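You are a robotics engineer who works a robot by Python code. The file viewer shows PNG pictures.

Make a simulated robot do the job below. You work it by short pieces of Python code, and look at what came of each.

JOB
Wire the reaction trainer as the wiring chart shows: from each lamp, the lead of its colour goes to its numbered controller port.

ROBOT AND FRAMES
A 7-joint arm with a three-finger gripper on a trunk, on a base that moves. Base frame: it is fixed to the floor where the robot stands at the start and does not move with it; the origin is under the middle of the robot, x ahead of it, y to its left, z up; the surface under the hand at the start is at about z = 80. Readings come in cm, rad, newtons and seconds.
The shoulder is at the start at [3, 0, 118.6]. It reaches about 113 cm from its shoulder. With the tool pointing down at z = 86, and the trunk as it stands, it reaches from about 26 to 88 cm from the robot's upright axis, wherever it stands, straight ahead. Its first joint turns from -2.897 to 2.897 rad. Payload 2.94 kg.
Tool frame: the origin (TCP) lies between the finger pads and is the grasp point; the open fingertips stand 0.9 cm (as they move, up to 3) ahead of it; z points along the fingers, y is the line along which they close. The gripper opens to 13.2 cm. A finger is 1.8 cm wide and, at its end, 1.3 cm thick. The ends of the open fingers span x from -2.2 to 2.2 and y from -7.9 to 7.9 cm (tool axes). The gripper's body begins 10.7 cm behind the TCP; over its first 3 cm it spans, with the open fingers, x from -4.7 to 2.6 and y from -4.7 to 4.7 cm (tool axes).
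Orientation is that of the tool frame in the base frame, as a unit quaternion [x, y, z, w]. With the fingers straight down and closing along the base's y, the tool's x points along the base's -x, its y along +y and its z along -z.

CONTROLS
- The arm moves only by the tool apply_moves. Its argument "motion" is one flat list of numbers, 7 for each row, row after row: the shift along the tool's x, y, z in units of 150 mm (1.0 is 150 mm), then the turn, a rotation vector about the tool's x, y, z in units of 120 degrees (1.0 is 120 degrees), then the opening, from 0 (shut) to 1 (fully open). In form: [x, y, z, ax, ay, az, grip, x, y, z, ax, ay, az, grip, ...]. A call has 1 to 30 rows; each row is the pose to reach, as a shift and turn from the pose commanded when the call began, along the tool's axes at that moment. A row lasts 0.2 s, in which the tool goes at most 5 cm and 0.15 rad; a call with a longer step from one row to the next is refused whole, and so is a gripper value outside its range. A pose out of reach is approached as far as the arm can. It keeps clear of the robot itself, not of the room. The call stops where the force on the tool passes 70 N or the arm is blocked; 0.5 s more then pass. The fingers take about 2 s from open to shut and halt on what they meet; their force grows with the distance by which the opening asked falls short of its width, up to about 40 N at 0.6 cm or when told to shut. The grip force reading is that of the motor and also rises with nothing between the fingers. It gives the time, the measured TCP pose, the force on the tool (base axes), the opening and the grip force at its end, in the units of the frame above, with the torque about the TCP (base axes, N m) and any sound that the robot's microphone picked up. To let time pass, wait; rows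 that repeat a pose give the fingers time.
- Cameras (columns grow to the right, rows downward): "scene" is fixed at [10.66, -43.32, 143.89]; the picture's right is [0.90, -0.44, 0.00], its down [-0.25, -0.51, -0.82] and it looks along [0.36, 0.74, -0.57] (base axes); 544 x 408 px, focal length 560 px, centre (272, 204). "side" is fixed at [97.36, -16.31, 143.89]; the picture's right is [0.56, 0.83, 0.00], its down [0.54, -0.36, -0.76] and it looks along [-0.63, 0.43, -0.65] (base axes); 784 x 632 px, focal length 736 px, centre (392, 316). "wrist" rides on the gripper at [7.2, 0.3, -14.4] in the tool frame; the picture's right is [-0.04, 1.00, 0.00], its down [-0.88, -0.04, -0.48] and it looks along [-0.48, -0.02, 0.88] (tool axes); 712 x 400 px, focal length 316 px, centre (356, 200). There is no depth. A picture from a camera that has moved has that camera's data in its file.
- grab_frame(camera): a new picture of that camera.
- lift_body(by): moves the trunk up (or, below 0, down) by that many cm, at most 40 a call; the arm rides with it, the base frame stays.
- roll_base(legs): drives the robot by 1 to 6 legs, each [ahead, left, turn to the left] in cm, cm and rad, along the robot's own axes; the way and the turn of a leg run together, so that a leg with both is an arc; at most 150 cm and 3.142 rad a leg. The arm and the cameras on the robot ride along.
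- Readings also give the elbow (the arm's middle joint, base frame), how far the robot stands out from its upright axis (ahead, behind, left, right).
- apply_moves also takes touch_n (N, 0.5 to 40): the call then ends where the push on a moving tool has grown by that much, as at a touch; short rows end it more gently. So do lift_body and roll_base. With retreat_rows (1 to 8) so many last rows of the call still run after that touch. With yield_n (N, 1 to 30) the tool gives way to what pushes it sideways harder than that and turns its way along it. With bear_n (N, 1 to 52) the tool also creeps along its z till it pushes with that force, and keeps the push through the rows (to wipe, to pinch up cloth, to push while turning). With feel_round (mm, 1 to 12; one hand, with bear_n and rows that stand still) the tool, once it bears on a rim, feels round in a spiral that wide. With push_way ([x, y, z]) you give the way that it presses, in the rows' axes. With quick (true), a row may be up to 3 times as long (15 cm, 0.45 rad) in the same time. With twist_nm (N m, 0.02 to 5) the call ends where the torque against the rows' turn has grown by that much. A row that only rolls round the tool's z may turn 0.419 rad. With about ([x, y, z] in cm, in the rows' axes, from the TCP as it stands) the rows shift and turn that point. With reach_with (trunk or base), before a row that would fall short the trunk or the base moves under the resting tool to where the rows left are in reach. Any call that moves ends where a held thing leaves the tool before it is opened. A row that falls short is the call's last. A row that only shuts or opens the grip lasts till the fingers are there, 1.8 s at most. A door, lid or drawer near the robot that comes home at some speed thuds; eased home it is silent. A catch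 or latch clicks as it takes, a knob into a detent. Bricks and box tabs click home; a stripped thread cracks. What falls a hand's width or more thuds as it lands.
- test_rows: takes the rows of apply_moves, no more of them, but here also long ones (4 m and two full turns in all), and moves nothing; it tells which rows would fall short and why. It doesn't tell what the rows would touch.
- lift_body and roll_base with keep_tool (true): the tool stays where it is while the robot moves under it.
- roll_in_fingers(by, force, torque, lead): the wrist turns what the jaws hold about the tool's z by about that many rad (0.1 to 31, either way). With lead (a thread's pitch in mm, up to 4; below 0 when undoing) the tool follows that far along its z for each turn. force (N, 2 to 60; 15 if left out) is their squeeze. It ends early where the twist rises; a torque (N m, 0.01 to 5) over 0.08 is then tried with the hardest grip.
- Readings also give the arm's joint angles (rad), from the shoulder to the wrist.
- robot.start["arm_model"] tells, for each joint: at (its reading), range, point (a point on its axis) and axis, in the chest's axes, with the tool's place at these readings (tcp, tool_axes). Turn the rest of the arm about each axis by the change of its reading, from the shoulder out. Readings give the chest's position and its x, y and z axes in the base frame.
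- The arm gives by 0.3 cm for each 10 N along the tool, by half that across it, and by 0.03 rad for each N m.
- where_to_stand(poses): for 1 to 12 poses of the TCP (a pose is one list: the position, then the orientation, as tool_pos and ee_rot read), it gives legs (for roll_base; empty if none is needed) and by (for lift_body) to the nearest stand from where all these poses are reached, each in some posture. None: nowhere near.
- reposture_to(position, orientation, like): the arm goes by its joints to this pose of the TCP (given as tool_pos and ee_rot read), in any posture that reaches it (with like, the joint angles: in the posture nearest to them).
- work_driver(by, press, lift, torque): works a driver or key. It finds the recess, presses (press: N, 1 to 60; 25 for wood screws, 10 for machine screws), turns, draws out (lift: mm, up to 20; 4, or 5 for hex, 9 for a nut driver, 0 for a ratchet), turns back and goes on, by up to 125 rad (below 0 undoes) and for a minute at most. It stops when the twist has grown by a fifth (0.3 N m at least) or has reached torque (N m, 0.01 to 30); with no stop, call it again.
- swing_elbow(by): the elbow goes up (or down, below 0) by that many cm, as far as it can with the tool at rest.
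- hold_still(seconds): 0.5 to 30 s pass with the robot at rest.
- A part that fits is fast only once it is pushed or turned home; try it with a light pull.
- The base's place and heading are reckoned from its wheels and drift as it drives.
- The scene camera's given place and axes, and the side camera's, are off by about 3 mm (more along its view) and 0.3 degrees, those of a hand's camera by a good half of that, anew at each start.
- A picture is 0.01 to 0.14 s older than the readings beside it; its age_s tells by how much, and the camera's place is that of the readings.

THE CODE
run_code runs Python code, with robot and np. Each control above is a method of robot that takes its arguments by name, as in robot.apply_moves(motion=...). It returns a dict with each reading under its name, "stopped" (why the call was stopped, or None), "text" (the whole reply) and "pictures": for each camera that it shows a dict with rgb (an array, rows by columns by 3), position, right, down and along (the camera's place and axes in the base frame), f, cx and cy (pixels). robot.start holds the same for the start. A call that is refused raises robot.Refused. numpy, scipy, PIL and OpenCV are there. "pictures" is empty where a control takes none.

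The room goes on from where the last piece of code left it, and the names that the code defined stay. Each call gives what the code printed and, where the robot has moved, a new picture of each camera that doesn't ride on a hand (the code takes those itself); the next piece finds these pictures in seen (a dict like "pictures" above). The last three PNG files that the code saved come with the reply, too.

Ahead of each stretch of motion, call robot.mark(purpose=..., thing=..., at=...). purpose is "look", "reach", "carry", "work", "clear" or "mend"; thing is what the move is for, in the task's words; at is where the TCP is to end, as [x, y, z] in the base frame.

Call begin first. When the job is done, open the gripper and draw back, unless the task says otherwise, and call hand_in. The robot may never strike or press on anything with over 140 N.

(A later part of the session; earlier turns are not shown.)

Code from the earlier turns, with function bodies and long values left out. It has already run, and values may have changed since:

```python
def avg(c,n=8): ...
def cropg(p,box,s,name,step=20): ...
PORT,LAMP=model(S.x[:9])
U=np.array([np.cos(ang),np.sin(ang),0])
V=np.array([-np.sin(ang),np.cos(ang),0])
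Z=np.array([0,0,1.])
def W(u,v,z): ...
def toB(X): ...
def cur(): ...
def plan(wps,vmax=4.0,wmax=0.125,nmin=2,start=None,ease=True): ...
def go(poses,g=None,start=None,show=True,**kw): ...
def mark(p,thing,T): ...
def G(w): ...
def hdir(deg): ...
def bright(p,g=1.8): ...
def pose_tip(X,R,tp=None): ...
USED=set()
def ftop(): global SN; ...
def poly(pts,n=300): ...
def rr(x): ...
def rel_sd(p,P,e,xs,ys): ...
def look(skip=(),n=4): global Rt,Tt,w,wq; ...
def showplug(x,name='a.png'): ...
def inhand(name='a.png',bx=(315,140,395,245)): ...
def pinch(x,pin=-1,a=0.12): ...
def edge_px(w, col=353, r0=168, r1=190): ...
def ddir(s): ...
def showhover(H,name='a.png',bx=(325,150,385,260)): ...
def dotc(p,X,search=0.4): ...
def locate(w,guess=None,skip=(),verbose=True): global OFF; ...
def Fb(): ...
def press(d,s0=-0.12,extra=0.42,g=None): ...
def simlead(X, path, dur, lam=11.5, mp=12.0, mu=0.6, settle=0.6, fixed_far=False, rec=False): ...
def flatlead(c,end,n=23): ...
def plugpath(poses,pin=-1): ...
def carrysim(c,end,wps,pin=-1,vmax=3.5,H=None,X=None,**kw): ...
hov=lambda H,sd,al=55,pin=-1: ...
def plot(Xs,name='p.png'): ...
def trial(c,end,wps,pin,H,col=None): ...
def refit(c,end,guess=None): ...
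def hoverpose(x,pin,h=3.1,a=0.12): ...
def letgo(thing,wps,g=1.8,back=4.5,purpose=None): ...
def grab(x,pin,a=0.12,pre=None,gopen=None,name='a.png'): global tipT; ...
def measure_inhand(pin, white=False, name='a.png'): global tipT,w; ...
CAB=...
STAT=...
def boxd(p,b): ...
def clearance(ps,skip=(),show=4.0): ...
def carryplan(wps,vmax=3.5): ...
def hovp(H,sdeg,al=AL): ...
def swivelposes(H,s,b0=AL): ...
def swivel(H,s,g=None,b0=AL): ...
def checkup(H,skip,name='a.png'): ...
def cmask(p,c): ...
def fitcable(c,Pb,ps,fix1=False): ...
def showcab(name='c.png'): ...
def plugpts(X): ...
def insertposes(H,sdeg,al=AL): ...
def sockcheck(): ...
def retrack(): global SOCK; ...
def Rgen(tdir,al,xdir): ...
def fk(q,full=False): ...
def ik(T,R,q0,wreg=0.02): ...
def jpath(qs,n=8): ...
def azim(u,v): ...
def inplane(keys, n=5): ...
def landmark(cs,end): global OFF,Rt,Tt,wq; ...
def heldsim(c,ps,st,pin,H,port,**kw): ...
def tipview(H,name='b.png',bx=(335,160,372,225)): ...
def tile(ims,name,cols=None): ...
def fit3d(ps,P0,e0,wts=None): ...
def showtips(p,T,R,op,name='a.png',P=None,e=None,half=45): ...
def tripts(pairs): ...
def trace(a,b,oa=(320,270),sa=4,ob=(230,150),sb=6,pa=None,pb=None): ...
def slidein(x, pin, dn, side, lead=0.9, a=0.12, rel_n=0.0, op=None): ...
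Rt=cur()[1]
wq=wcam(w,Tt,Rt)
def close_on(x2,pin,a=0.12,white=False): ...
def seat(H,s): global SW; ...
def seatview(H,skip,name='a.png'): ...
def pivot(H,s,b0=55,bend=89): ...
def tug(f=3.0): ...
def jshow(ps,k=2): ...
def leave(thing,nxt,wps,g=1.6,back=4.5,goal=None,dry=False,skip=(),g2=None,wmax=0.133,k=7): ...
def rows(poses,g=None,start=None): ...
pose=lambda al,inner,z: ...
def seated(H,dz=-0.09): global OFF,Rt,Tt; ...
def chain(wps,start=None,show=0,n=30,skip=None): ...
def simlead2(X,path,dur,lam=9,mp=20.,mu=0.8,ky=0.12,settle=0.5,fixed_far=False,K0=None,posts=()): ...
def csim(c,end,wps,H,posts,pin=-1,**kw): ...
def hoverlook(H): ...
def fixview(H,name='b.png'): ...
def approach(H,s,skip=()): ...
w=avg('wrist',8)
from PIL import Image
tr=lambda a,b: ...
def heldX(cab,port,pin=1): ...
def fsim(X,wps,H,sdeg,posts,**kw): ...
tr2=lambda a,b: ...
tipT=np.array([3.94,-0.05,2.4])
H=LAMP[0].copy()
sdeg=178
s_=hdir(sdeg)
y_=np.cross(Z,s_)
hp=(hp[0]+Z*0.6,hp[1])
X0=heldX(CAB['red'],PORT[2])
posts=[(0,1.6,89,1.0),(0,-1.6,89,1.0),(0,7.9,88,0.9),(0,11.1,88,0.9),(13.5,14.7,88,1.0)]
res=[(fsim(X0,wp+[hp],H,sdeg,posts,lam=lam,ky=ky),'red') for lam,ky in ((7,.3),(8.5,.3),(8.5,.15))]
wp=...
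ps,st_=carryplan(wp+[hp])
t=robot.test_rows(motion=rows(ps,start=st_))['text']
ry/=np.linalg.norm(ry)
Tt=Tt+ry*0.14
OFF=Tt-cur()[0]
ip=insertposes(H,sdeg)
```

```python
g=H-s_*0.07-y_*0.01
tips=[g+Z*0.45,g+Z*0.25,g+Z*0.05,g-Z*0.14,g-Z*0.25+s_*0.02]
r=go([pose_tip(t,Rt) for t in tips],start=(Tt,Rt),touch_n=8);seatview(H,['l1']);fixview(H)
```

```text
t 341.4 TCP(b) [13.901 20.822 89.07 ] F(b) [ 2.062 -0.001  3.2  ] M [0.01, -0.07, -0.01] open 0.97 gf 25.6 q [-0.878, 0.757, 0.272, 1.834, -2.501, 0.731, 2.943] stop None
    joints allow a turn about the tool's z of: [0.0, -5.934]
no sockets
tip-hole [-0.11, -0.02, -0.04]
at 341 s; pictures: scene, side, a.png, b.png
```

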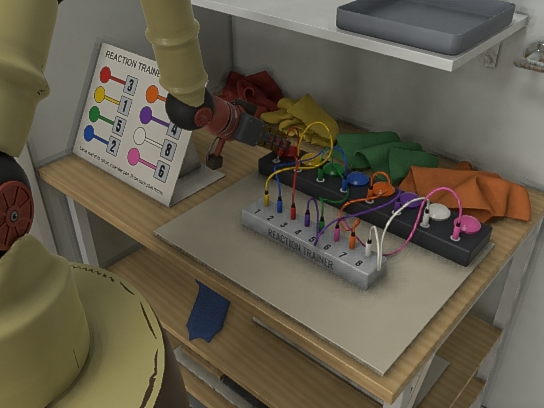

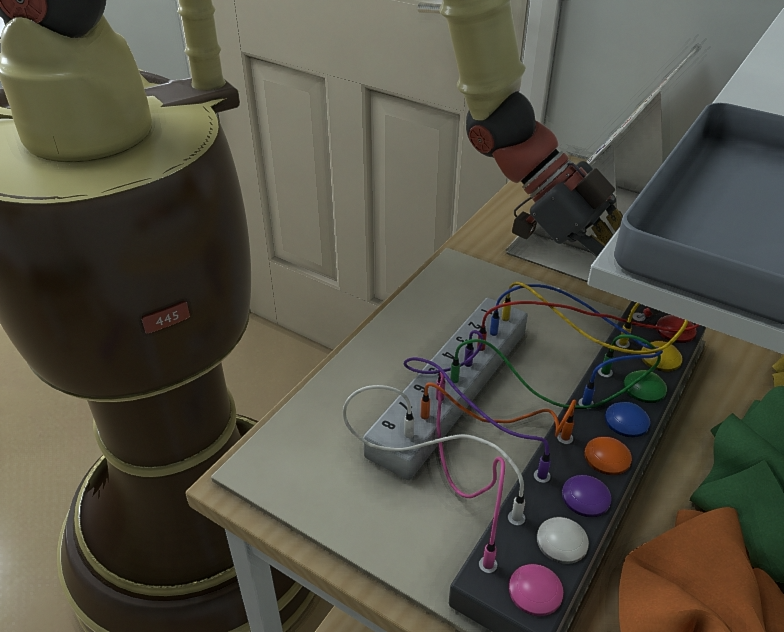

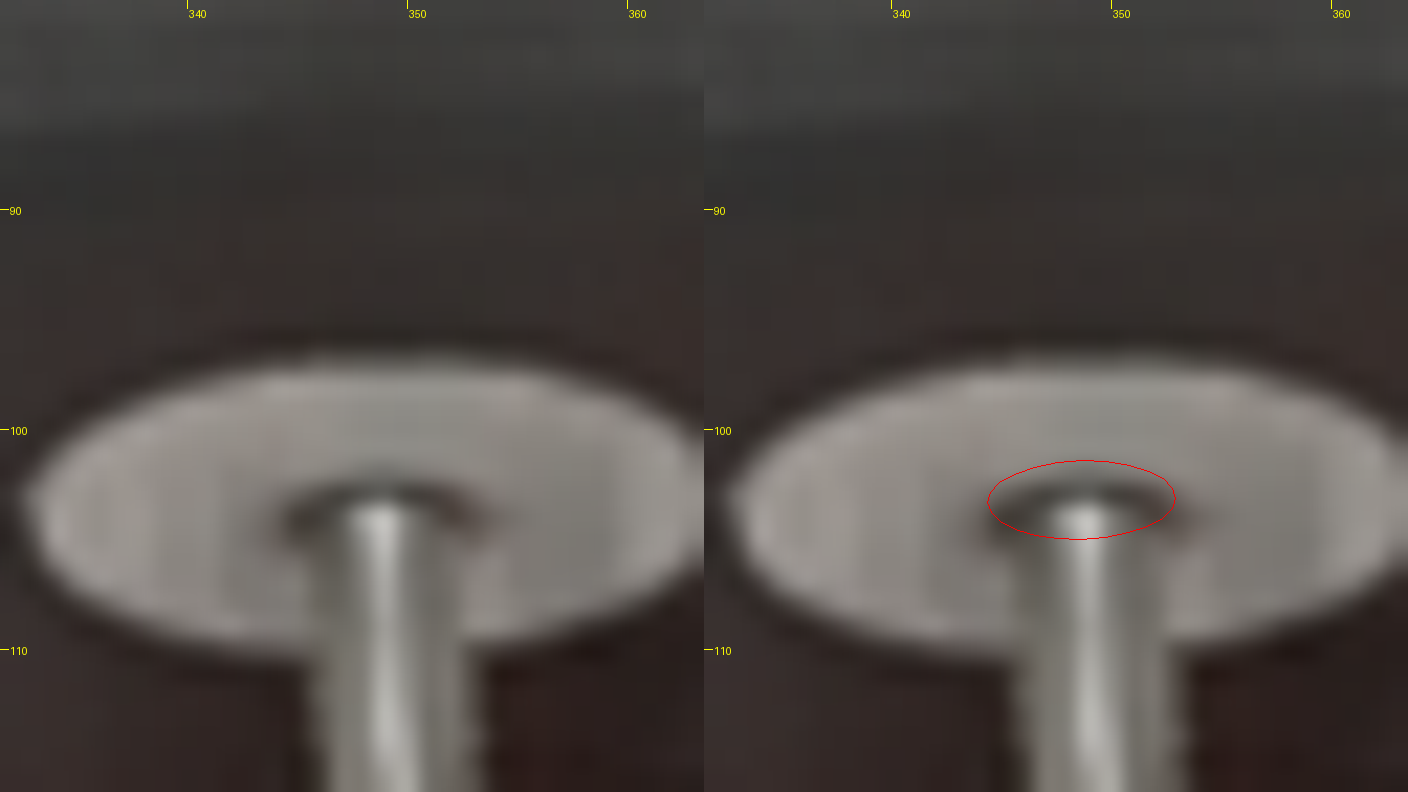

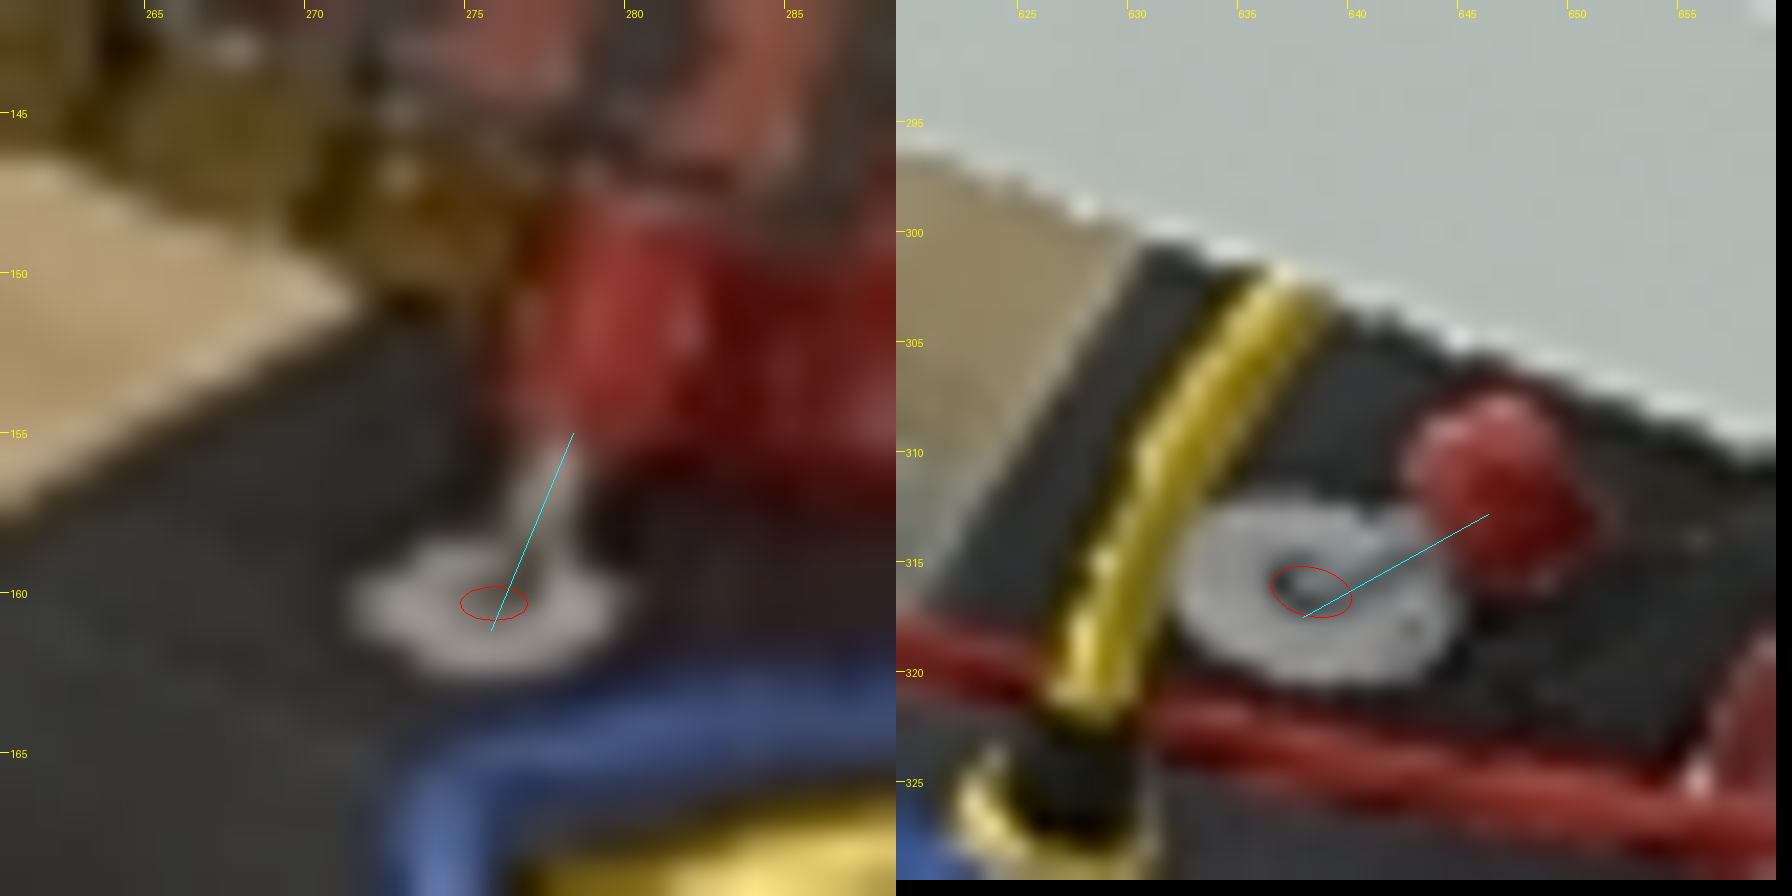

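```python
seated(H-s_*0.02,dz=-0.03)
r=pivot(H,s_);d=checkup(H,['l1']);fixview(H)
Image.fromarray(w['rgb']).resize((1424,800),Image.LANCZOS).save('w.png')
```

```text
off [-0.043 -0.274  0.207]
t 343.4 TCP(b) [12.218 20.924 88.97 ] F(b) [ 1.745 -2.039  3.5  ] M [-0.04, -0.2, 0.0] open 0.97 gf 26.4 q [-0.897, 0.737, 0.293, 1.866, -2.499, 0.77, 2.964] stop None
    joints allow a turn about the tool's z of: [0.0, -5.934]
no sockets
pivot-hole s,y,z -0.32 -0.09 2.7 home z 2.06
at 343 s; pictures: scene, side, a.png, b.png, w.png
```

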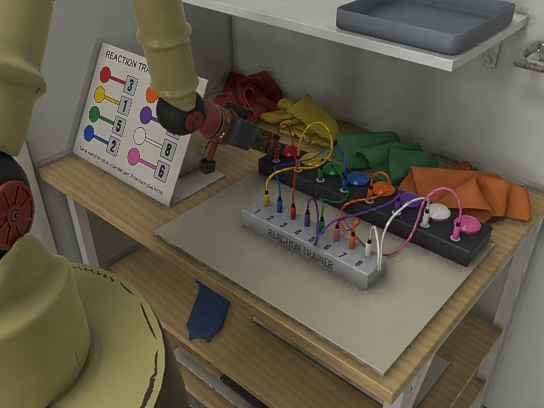

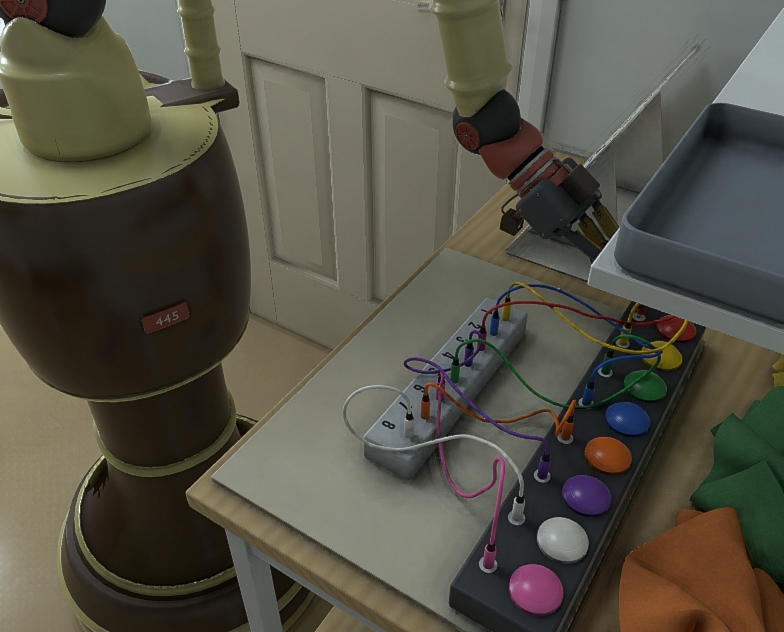

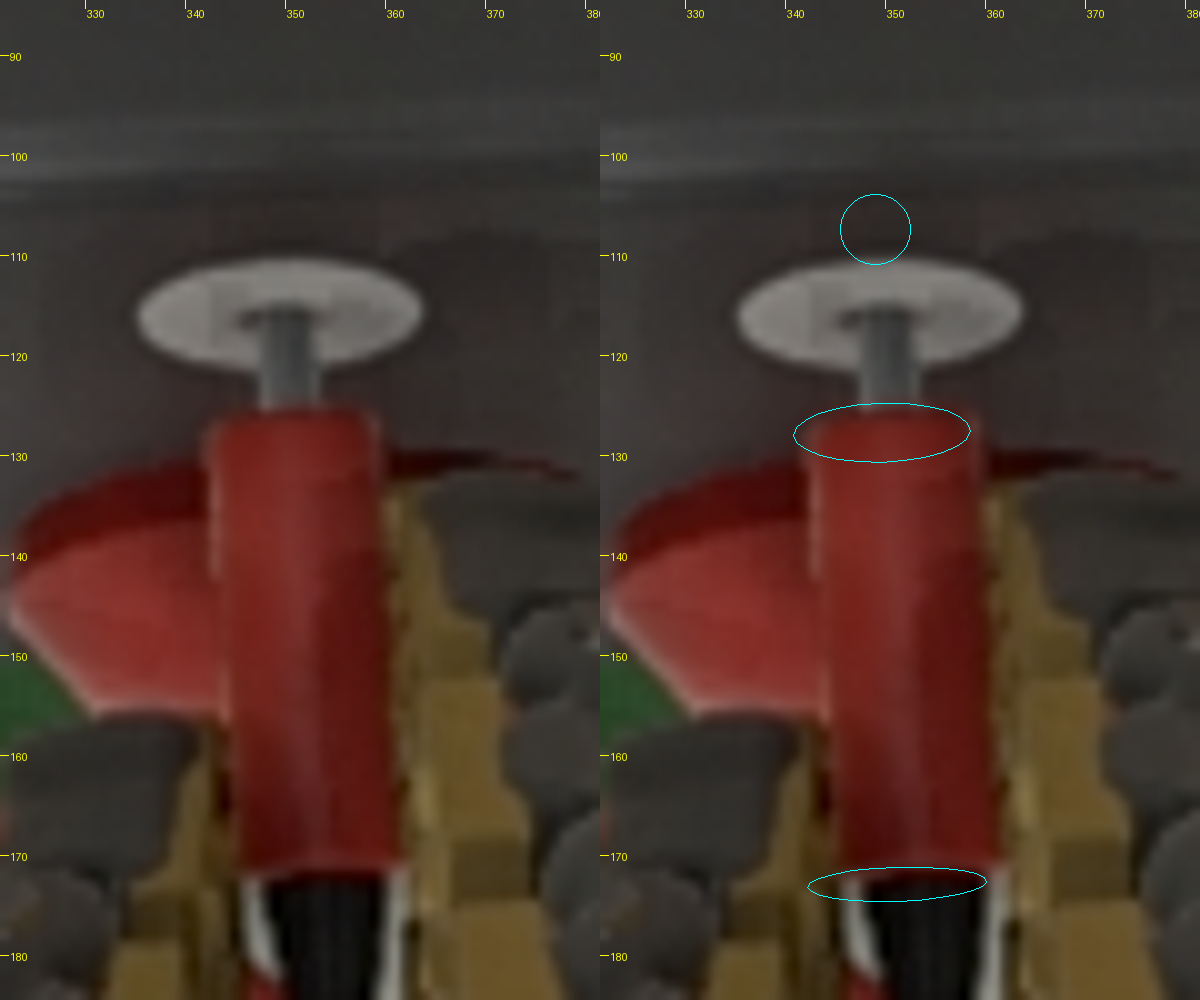

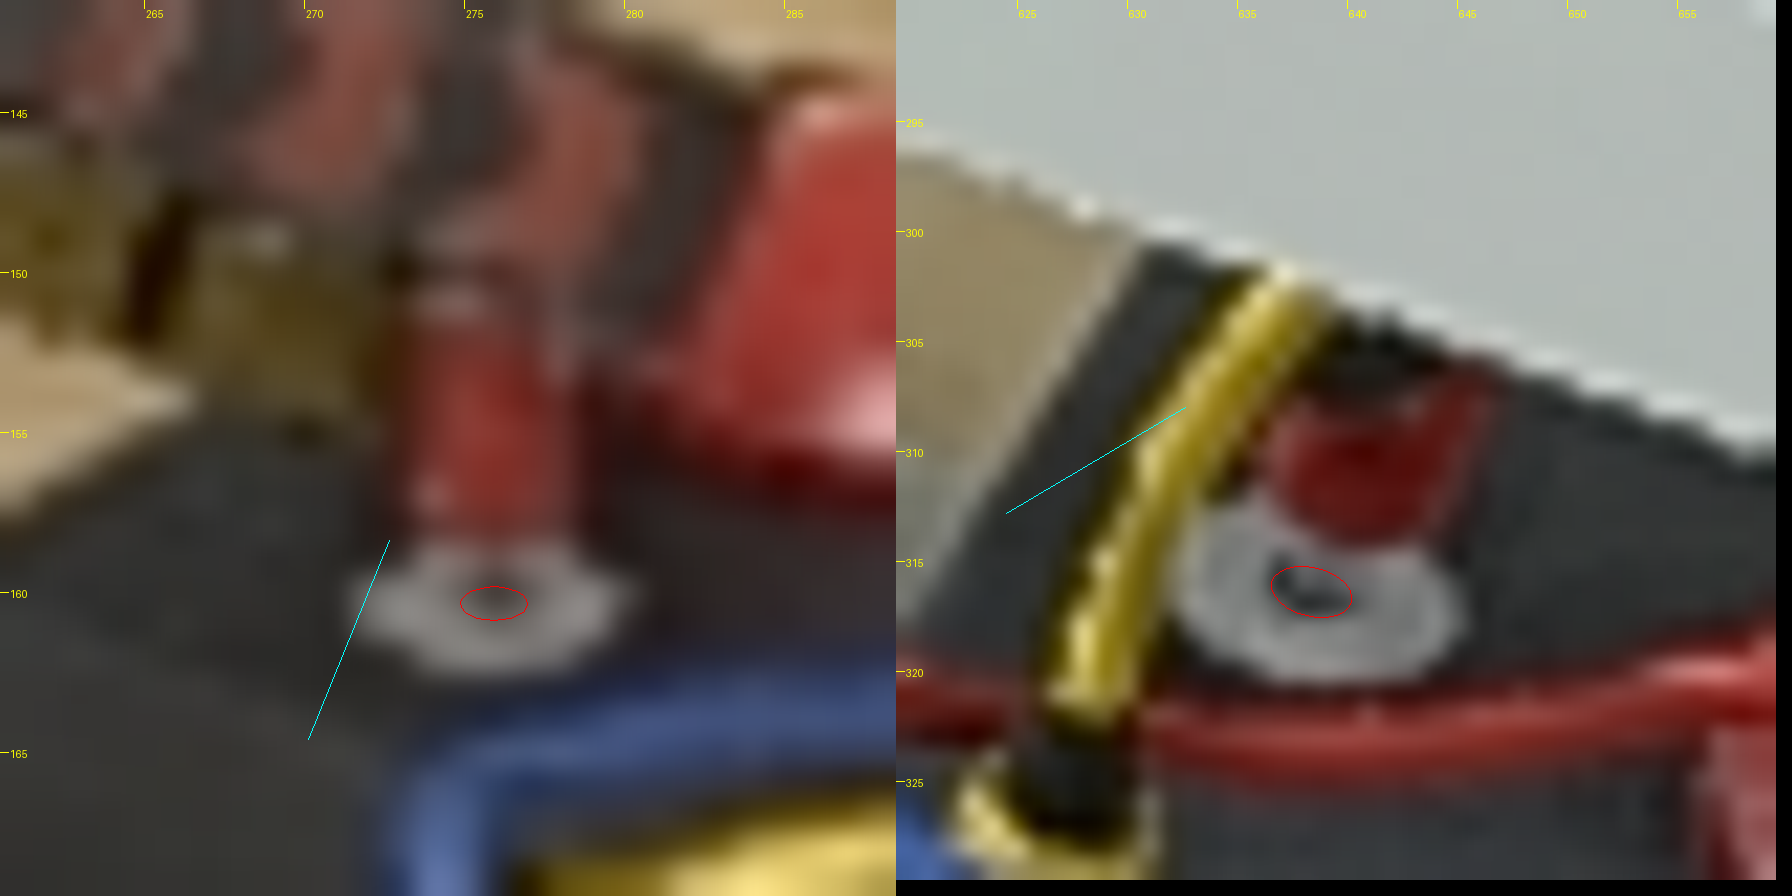

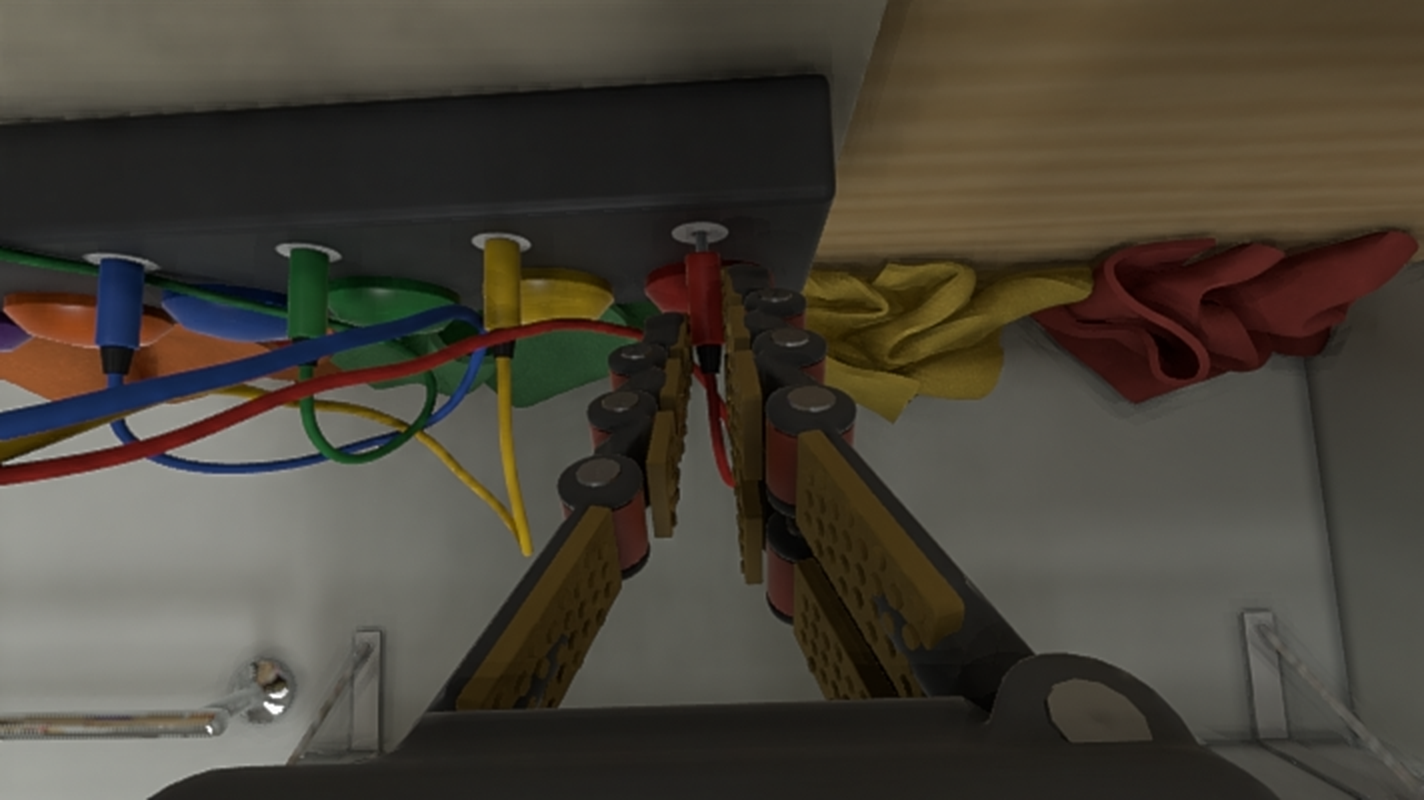

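```python
T_,R_=cur();print(robot.test_rows(motion=rows([(T_-Z*a,R_) for a in(0.4,0.8,1.2)]))['text'])
d=-s_*0.18-y_*0.04+Z*2.83
ok=press(d,s0=-0.15,extra=0.48);print(ok)
if ok: tug(4.0)
d=checkup(H,['l1'])
Image.fromarray(w['rgb']).resize((1424,800),Image.LANCZOS).save('w.png')
```

```text
every row is in reach
lat 0.010036096646106567 0.05778755428791041 dz 1.0820000000000003
t 345.4 TCP(b) [12.157 20.831 88.31 ] F(b) [-1.612 -2.793 12.5  ] M [-0.02, -0.2, -0.06] open 0.97 gf 26.5 q [-0.897, 0.752, 0.298, 1.852, -2.503, 0.775, 2.969] stop None
    mean force: [-0.61, -3.41, 13.02]
    joints allow a turn about the tool's z of: [0.0, -5.934]
    heard: snap
True
t 346.7 TCP(b) [12.131 20.82  88.33 ] F(b) [ 2.013 -0.632 -3.6  ] M [0.04, -0.09, -0.01] open 0.97 gf 26.3 q [-0.897, 0.742, 0.3, 1.861, -2.503, 0.764, 2.967] stop None
    mean force: [2.06, -0.22, -1.75]
    joints allow a turn about the tool's z of: [0.0, -5.934]
pull -1.75
no sockets
pivot-hole s,y,z -0.23 0.02 2.05 home z 2.06
at 347 s; pictures: scene, side, a.png, w.png
```

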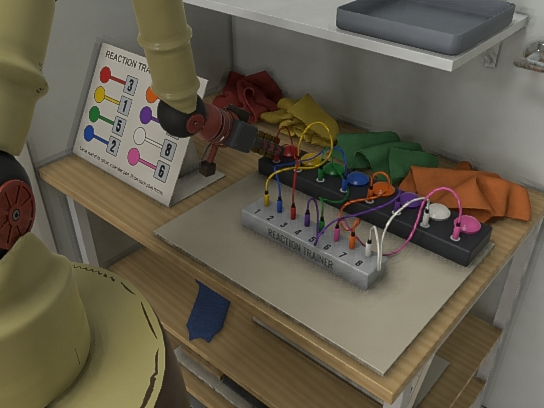

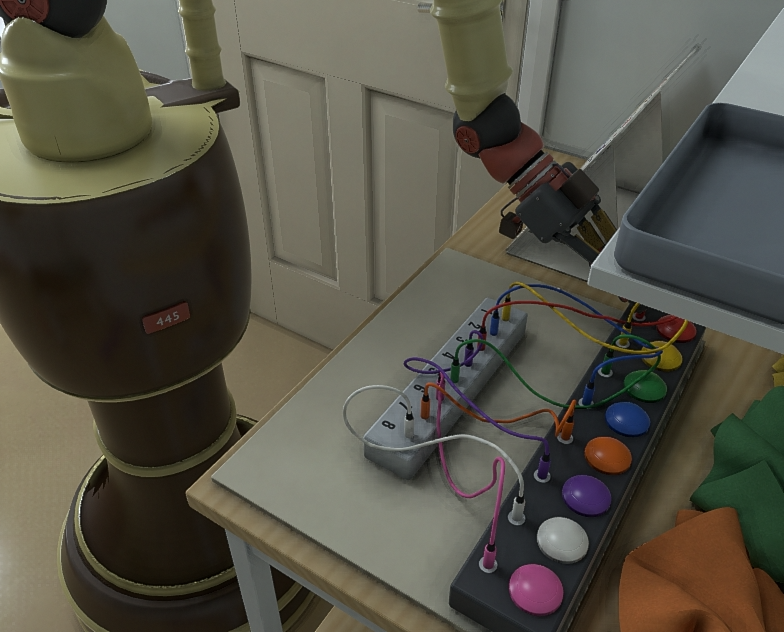

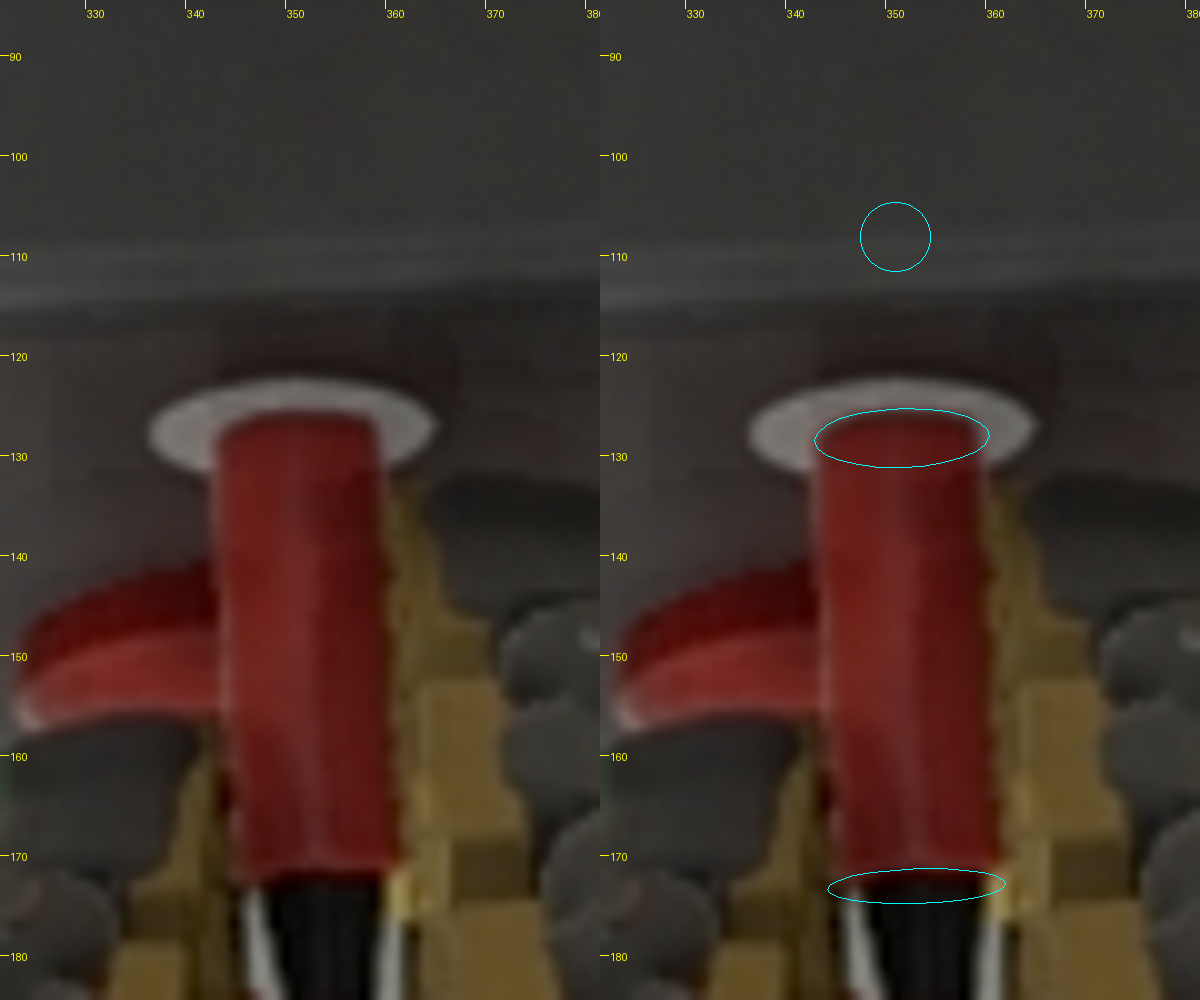

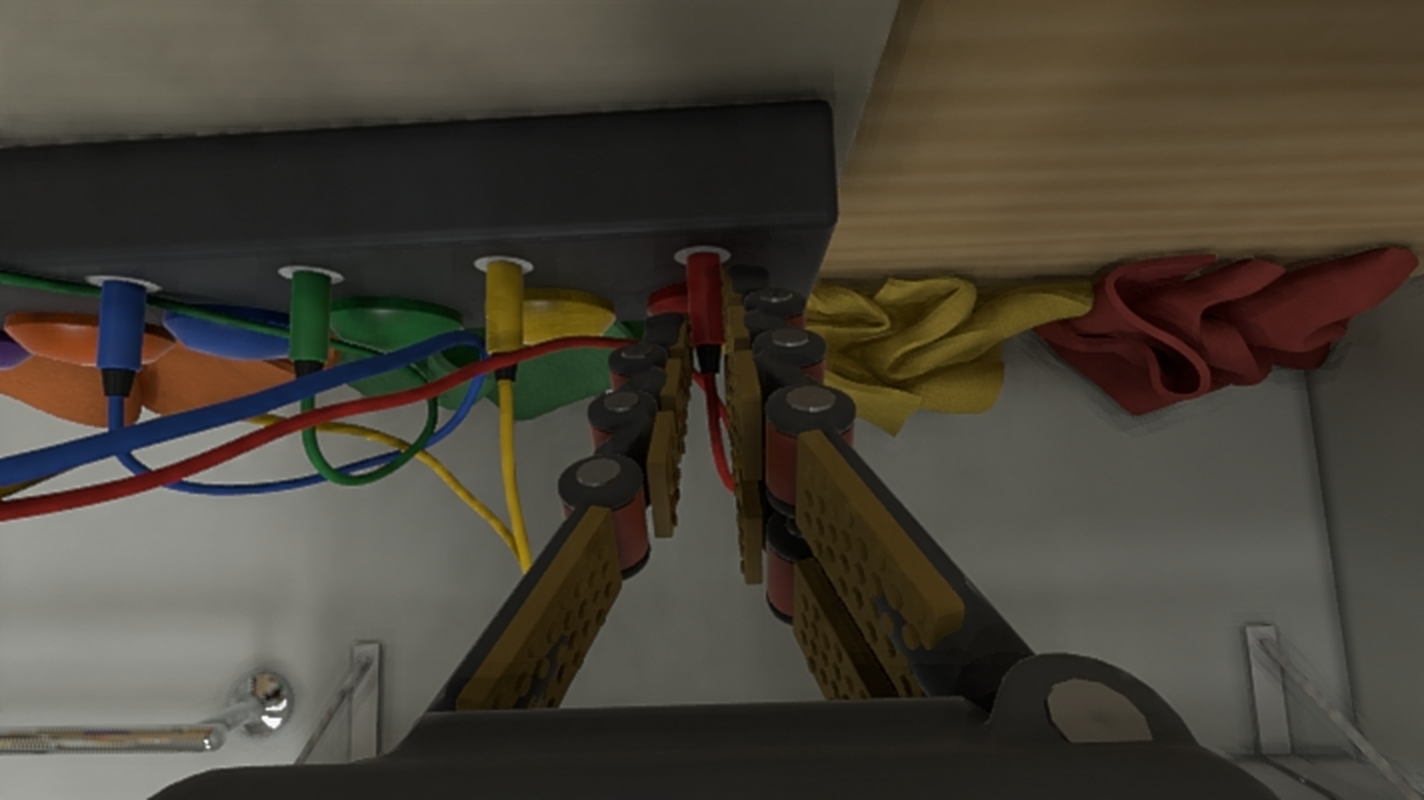

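```python
USED.add('l1');STAT['l1']=plugpts(H)
rest,R=cur();rest=rest+OFF;F=Fb();T=rest-Z*0.03*F[2]-(U*F[0]+V*F[1])*0.015
wps=[(rest-R[:,2]*4.5,R),(W(2,17.5,99),Rgen(176,42,187)),(W(-6,11,107),Rgen(170,22,198))]
ps=[(rest,R)]*3+plan(wps,3.5,0.12,start=(rest,R));clearance(ps[6:],('l1','red'),show=7)
n=len(ps);gs=[G(1.6)]*8+list(np.linspace(G(1.6),1.0,n-8+1)[1:])
m=rows(ps,gs,(T,R));t=robot.test_rows(motion=m)['text'];print(n,t,[(toB(p[0]).round(0).tolist(),round(float(g),2)) for p,g in zip(ps,gs)])
if t.startswith('every'):
    mark('clear',"red lead's plug",ps[-1][0]);r=go(ps,gs,start=(T,R))
    ftop();w=avg('wrist',4)
    Image.fromarray(w['rgb']).resize((1424,800),Image.LANCZOS).save('w.png')
    cropg(bright(SN['scene'],1.3),(230,110,510,300),7,None,20).save('a.png');cropg(bright(SN['side'],1.3),(330,260,730,632),4,None,20).save('b.png')
```

```text
{'blue': (4.7, 'thumb', 0.0), 'chart': (5.6, 'pf2', 0.0)}
14 every row is in reach [([12.0, 21.0, 89.0], 0.12), ([12.0, 21.0, 89.0], 0.12), ([12.0, 21.0, 89.0], 0.12), ([11.0, 21.0, 89.0], 0.12), ([9.0, 21.0, 90.0], 0.12), ([7.0, 20.0, 92.0], 0.12), ([5.0, 20.0, 95.0], 0.12), ([4.0, 18.0, 97.0], 0.12), ([2.0, 17.0, 99.0], 0.27), ([-0.0, 16.0, 101.0], 0.41), ([-2.0, 14.0, 103.0], 0.56), ([-4.0, 13.0, 105.0], 0.71), ([-5.0, 12.0, 106.0], 0.85), ([-6.0, 11.0, 107.0], 1.0)]
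t 350.7 TCP(b) [ -6.189  11.379 106.84 ] F(b) [ 0.698 -0.403 -0.9  ] M [-0.01, -0.01, 0.02] open 12.04 gf 0.1 q [-0.787, 0.29, -0.175, 2.375, -0.572, 0.377, 0.583] stop None
    joints allow a turn about the tool's z of: [2.443, -3.491]
at 351 s; pictures: scene, side, w.png, a.png, b.png
```

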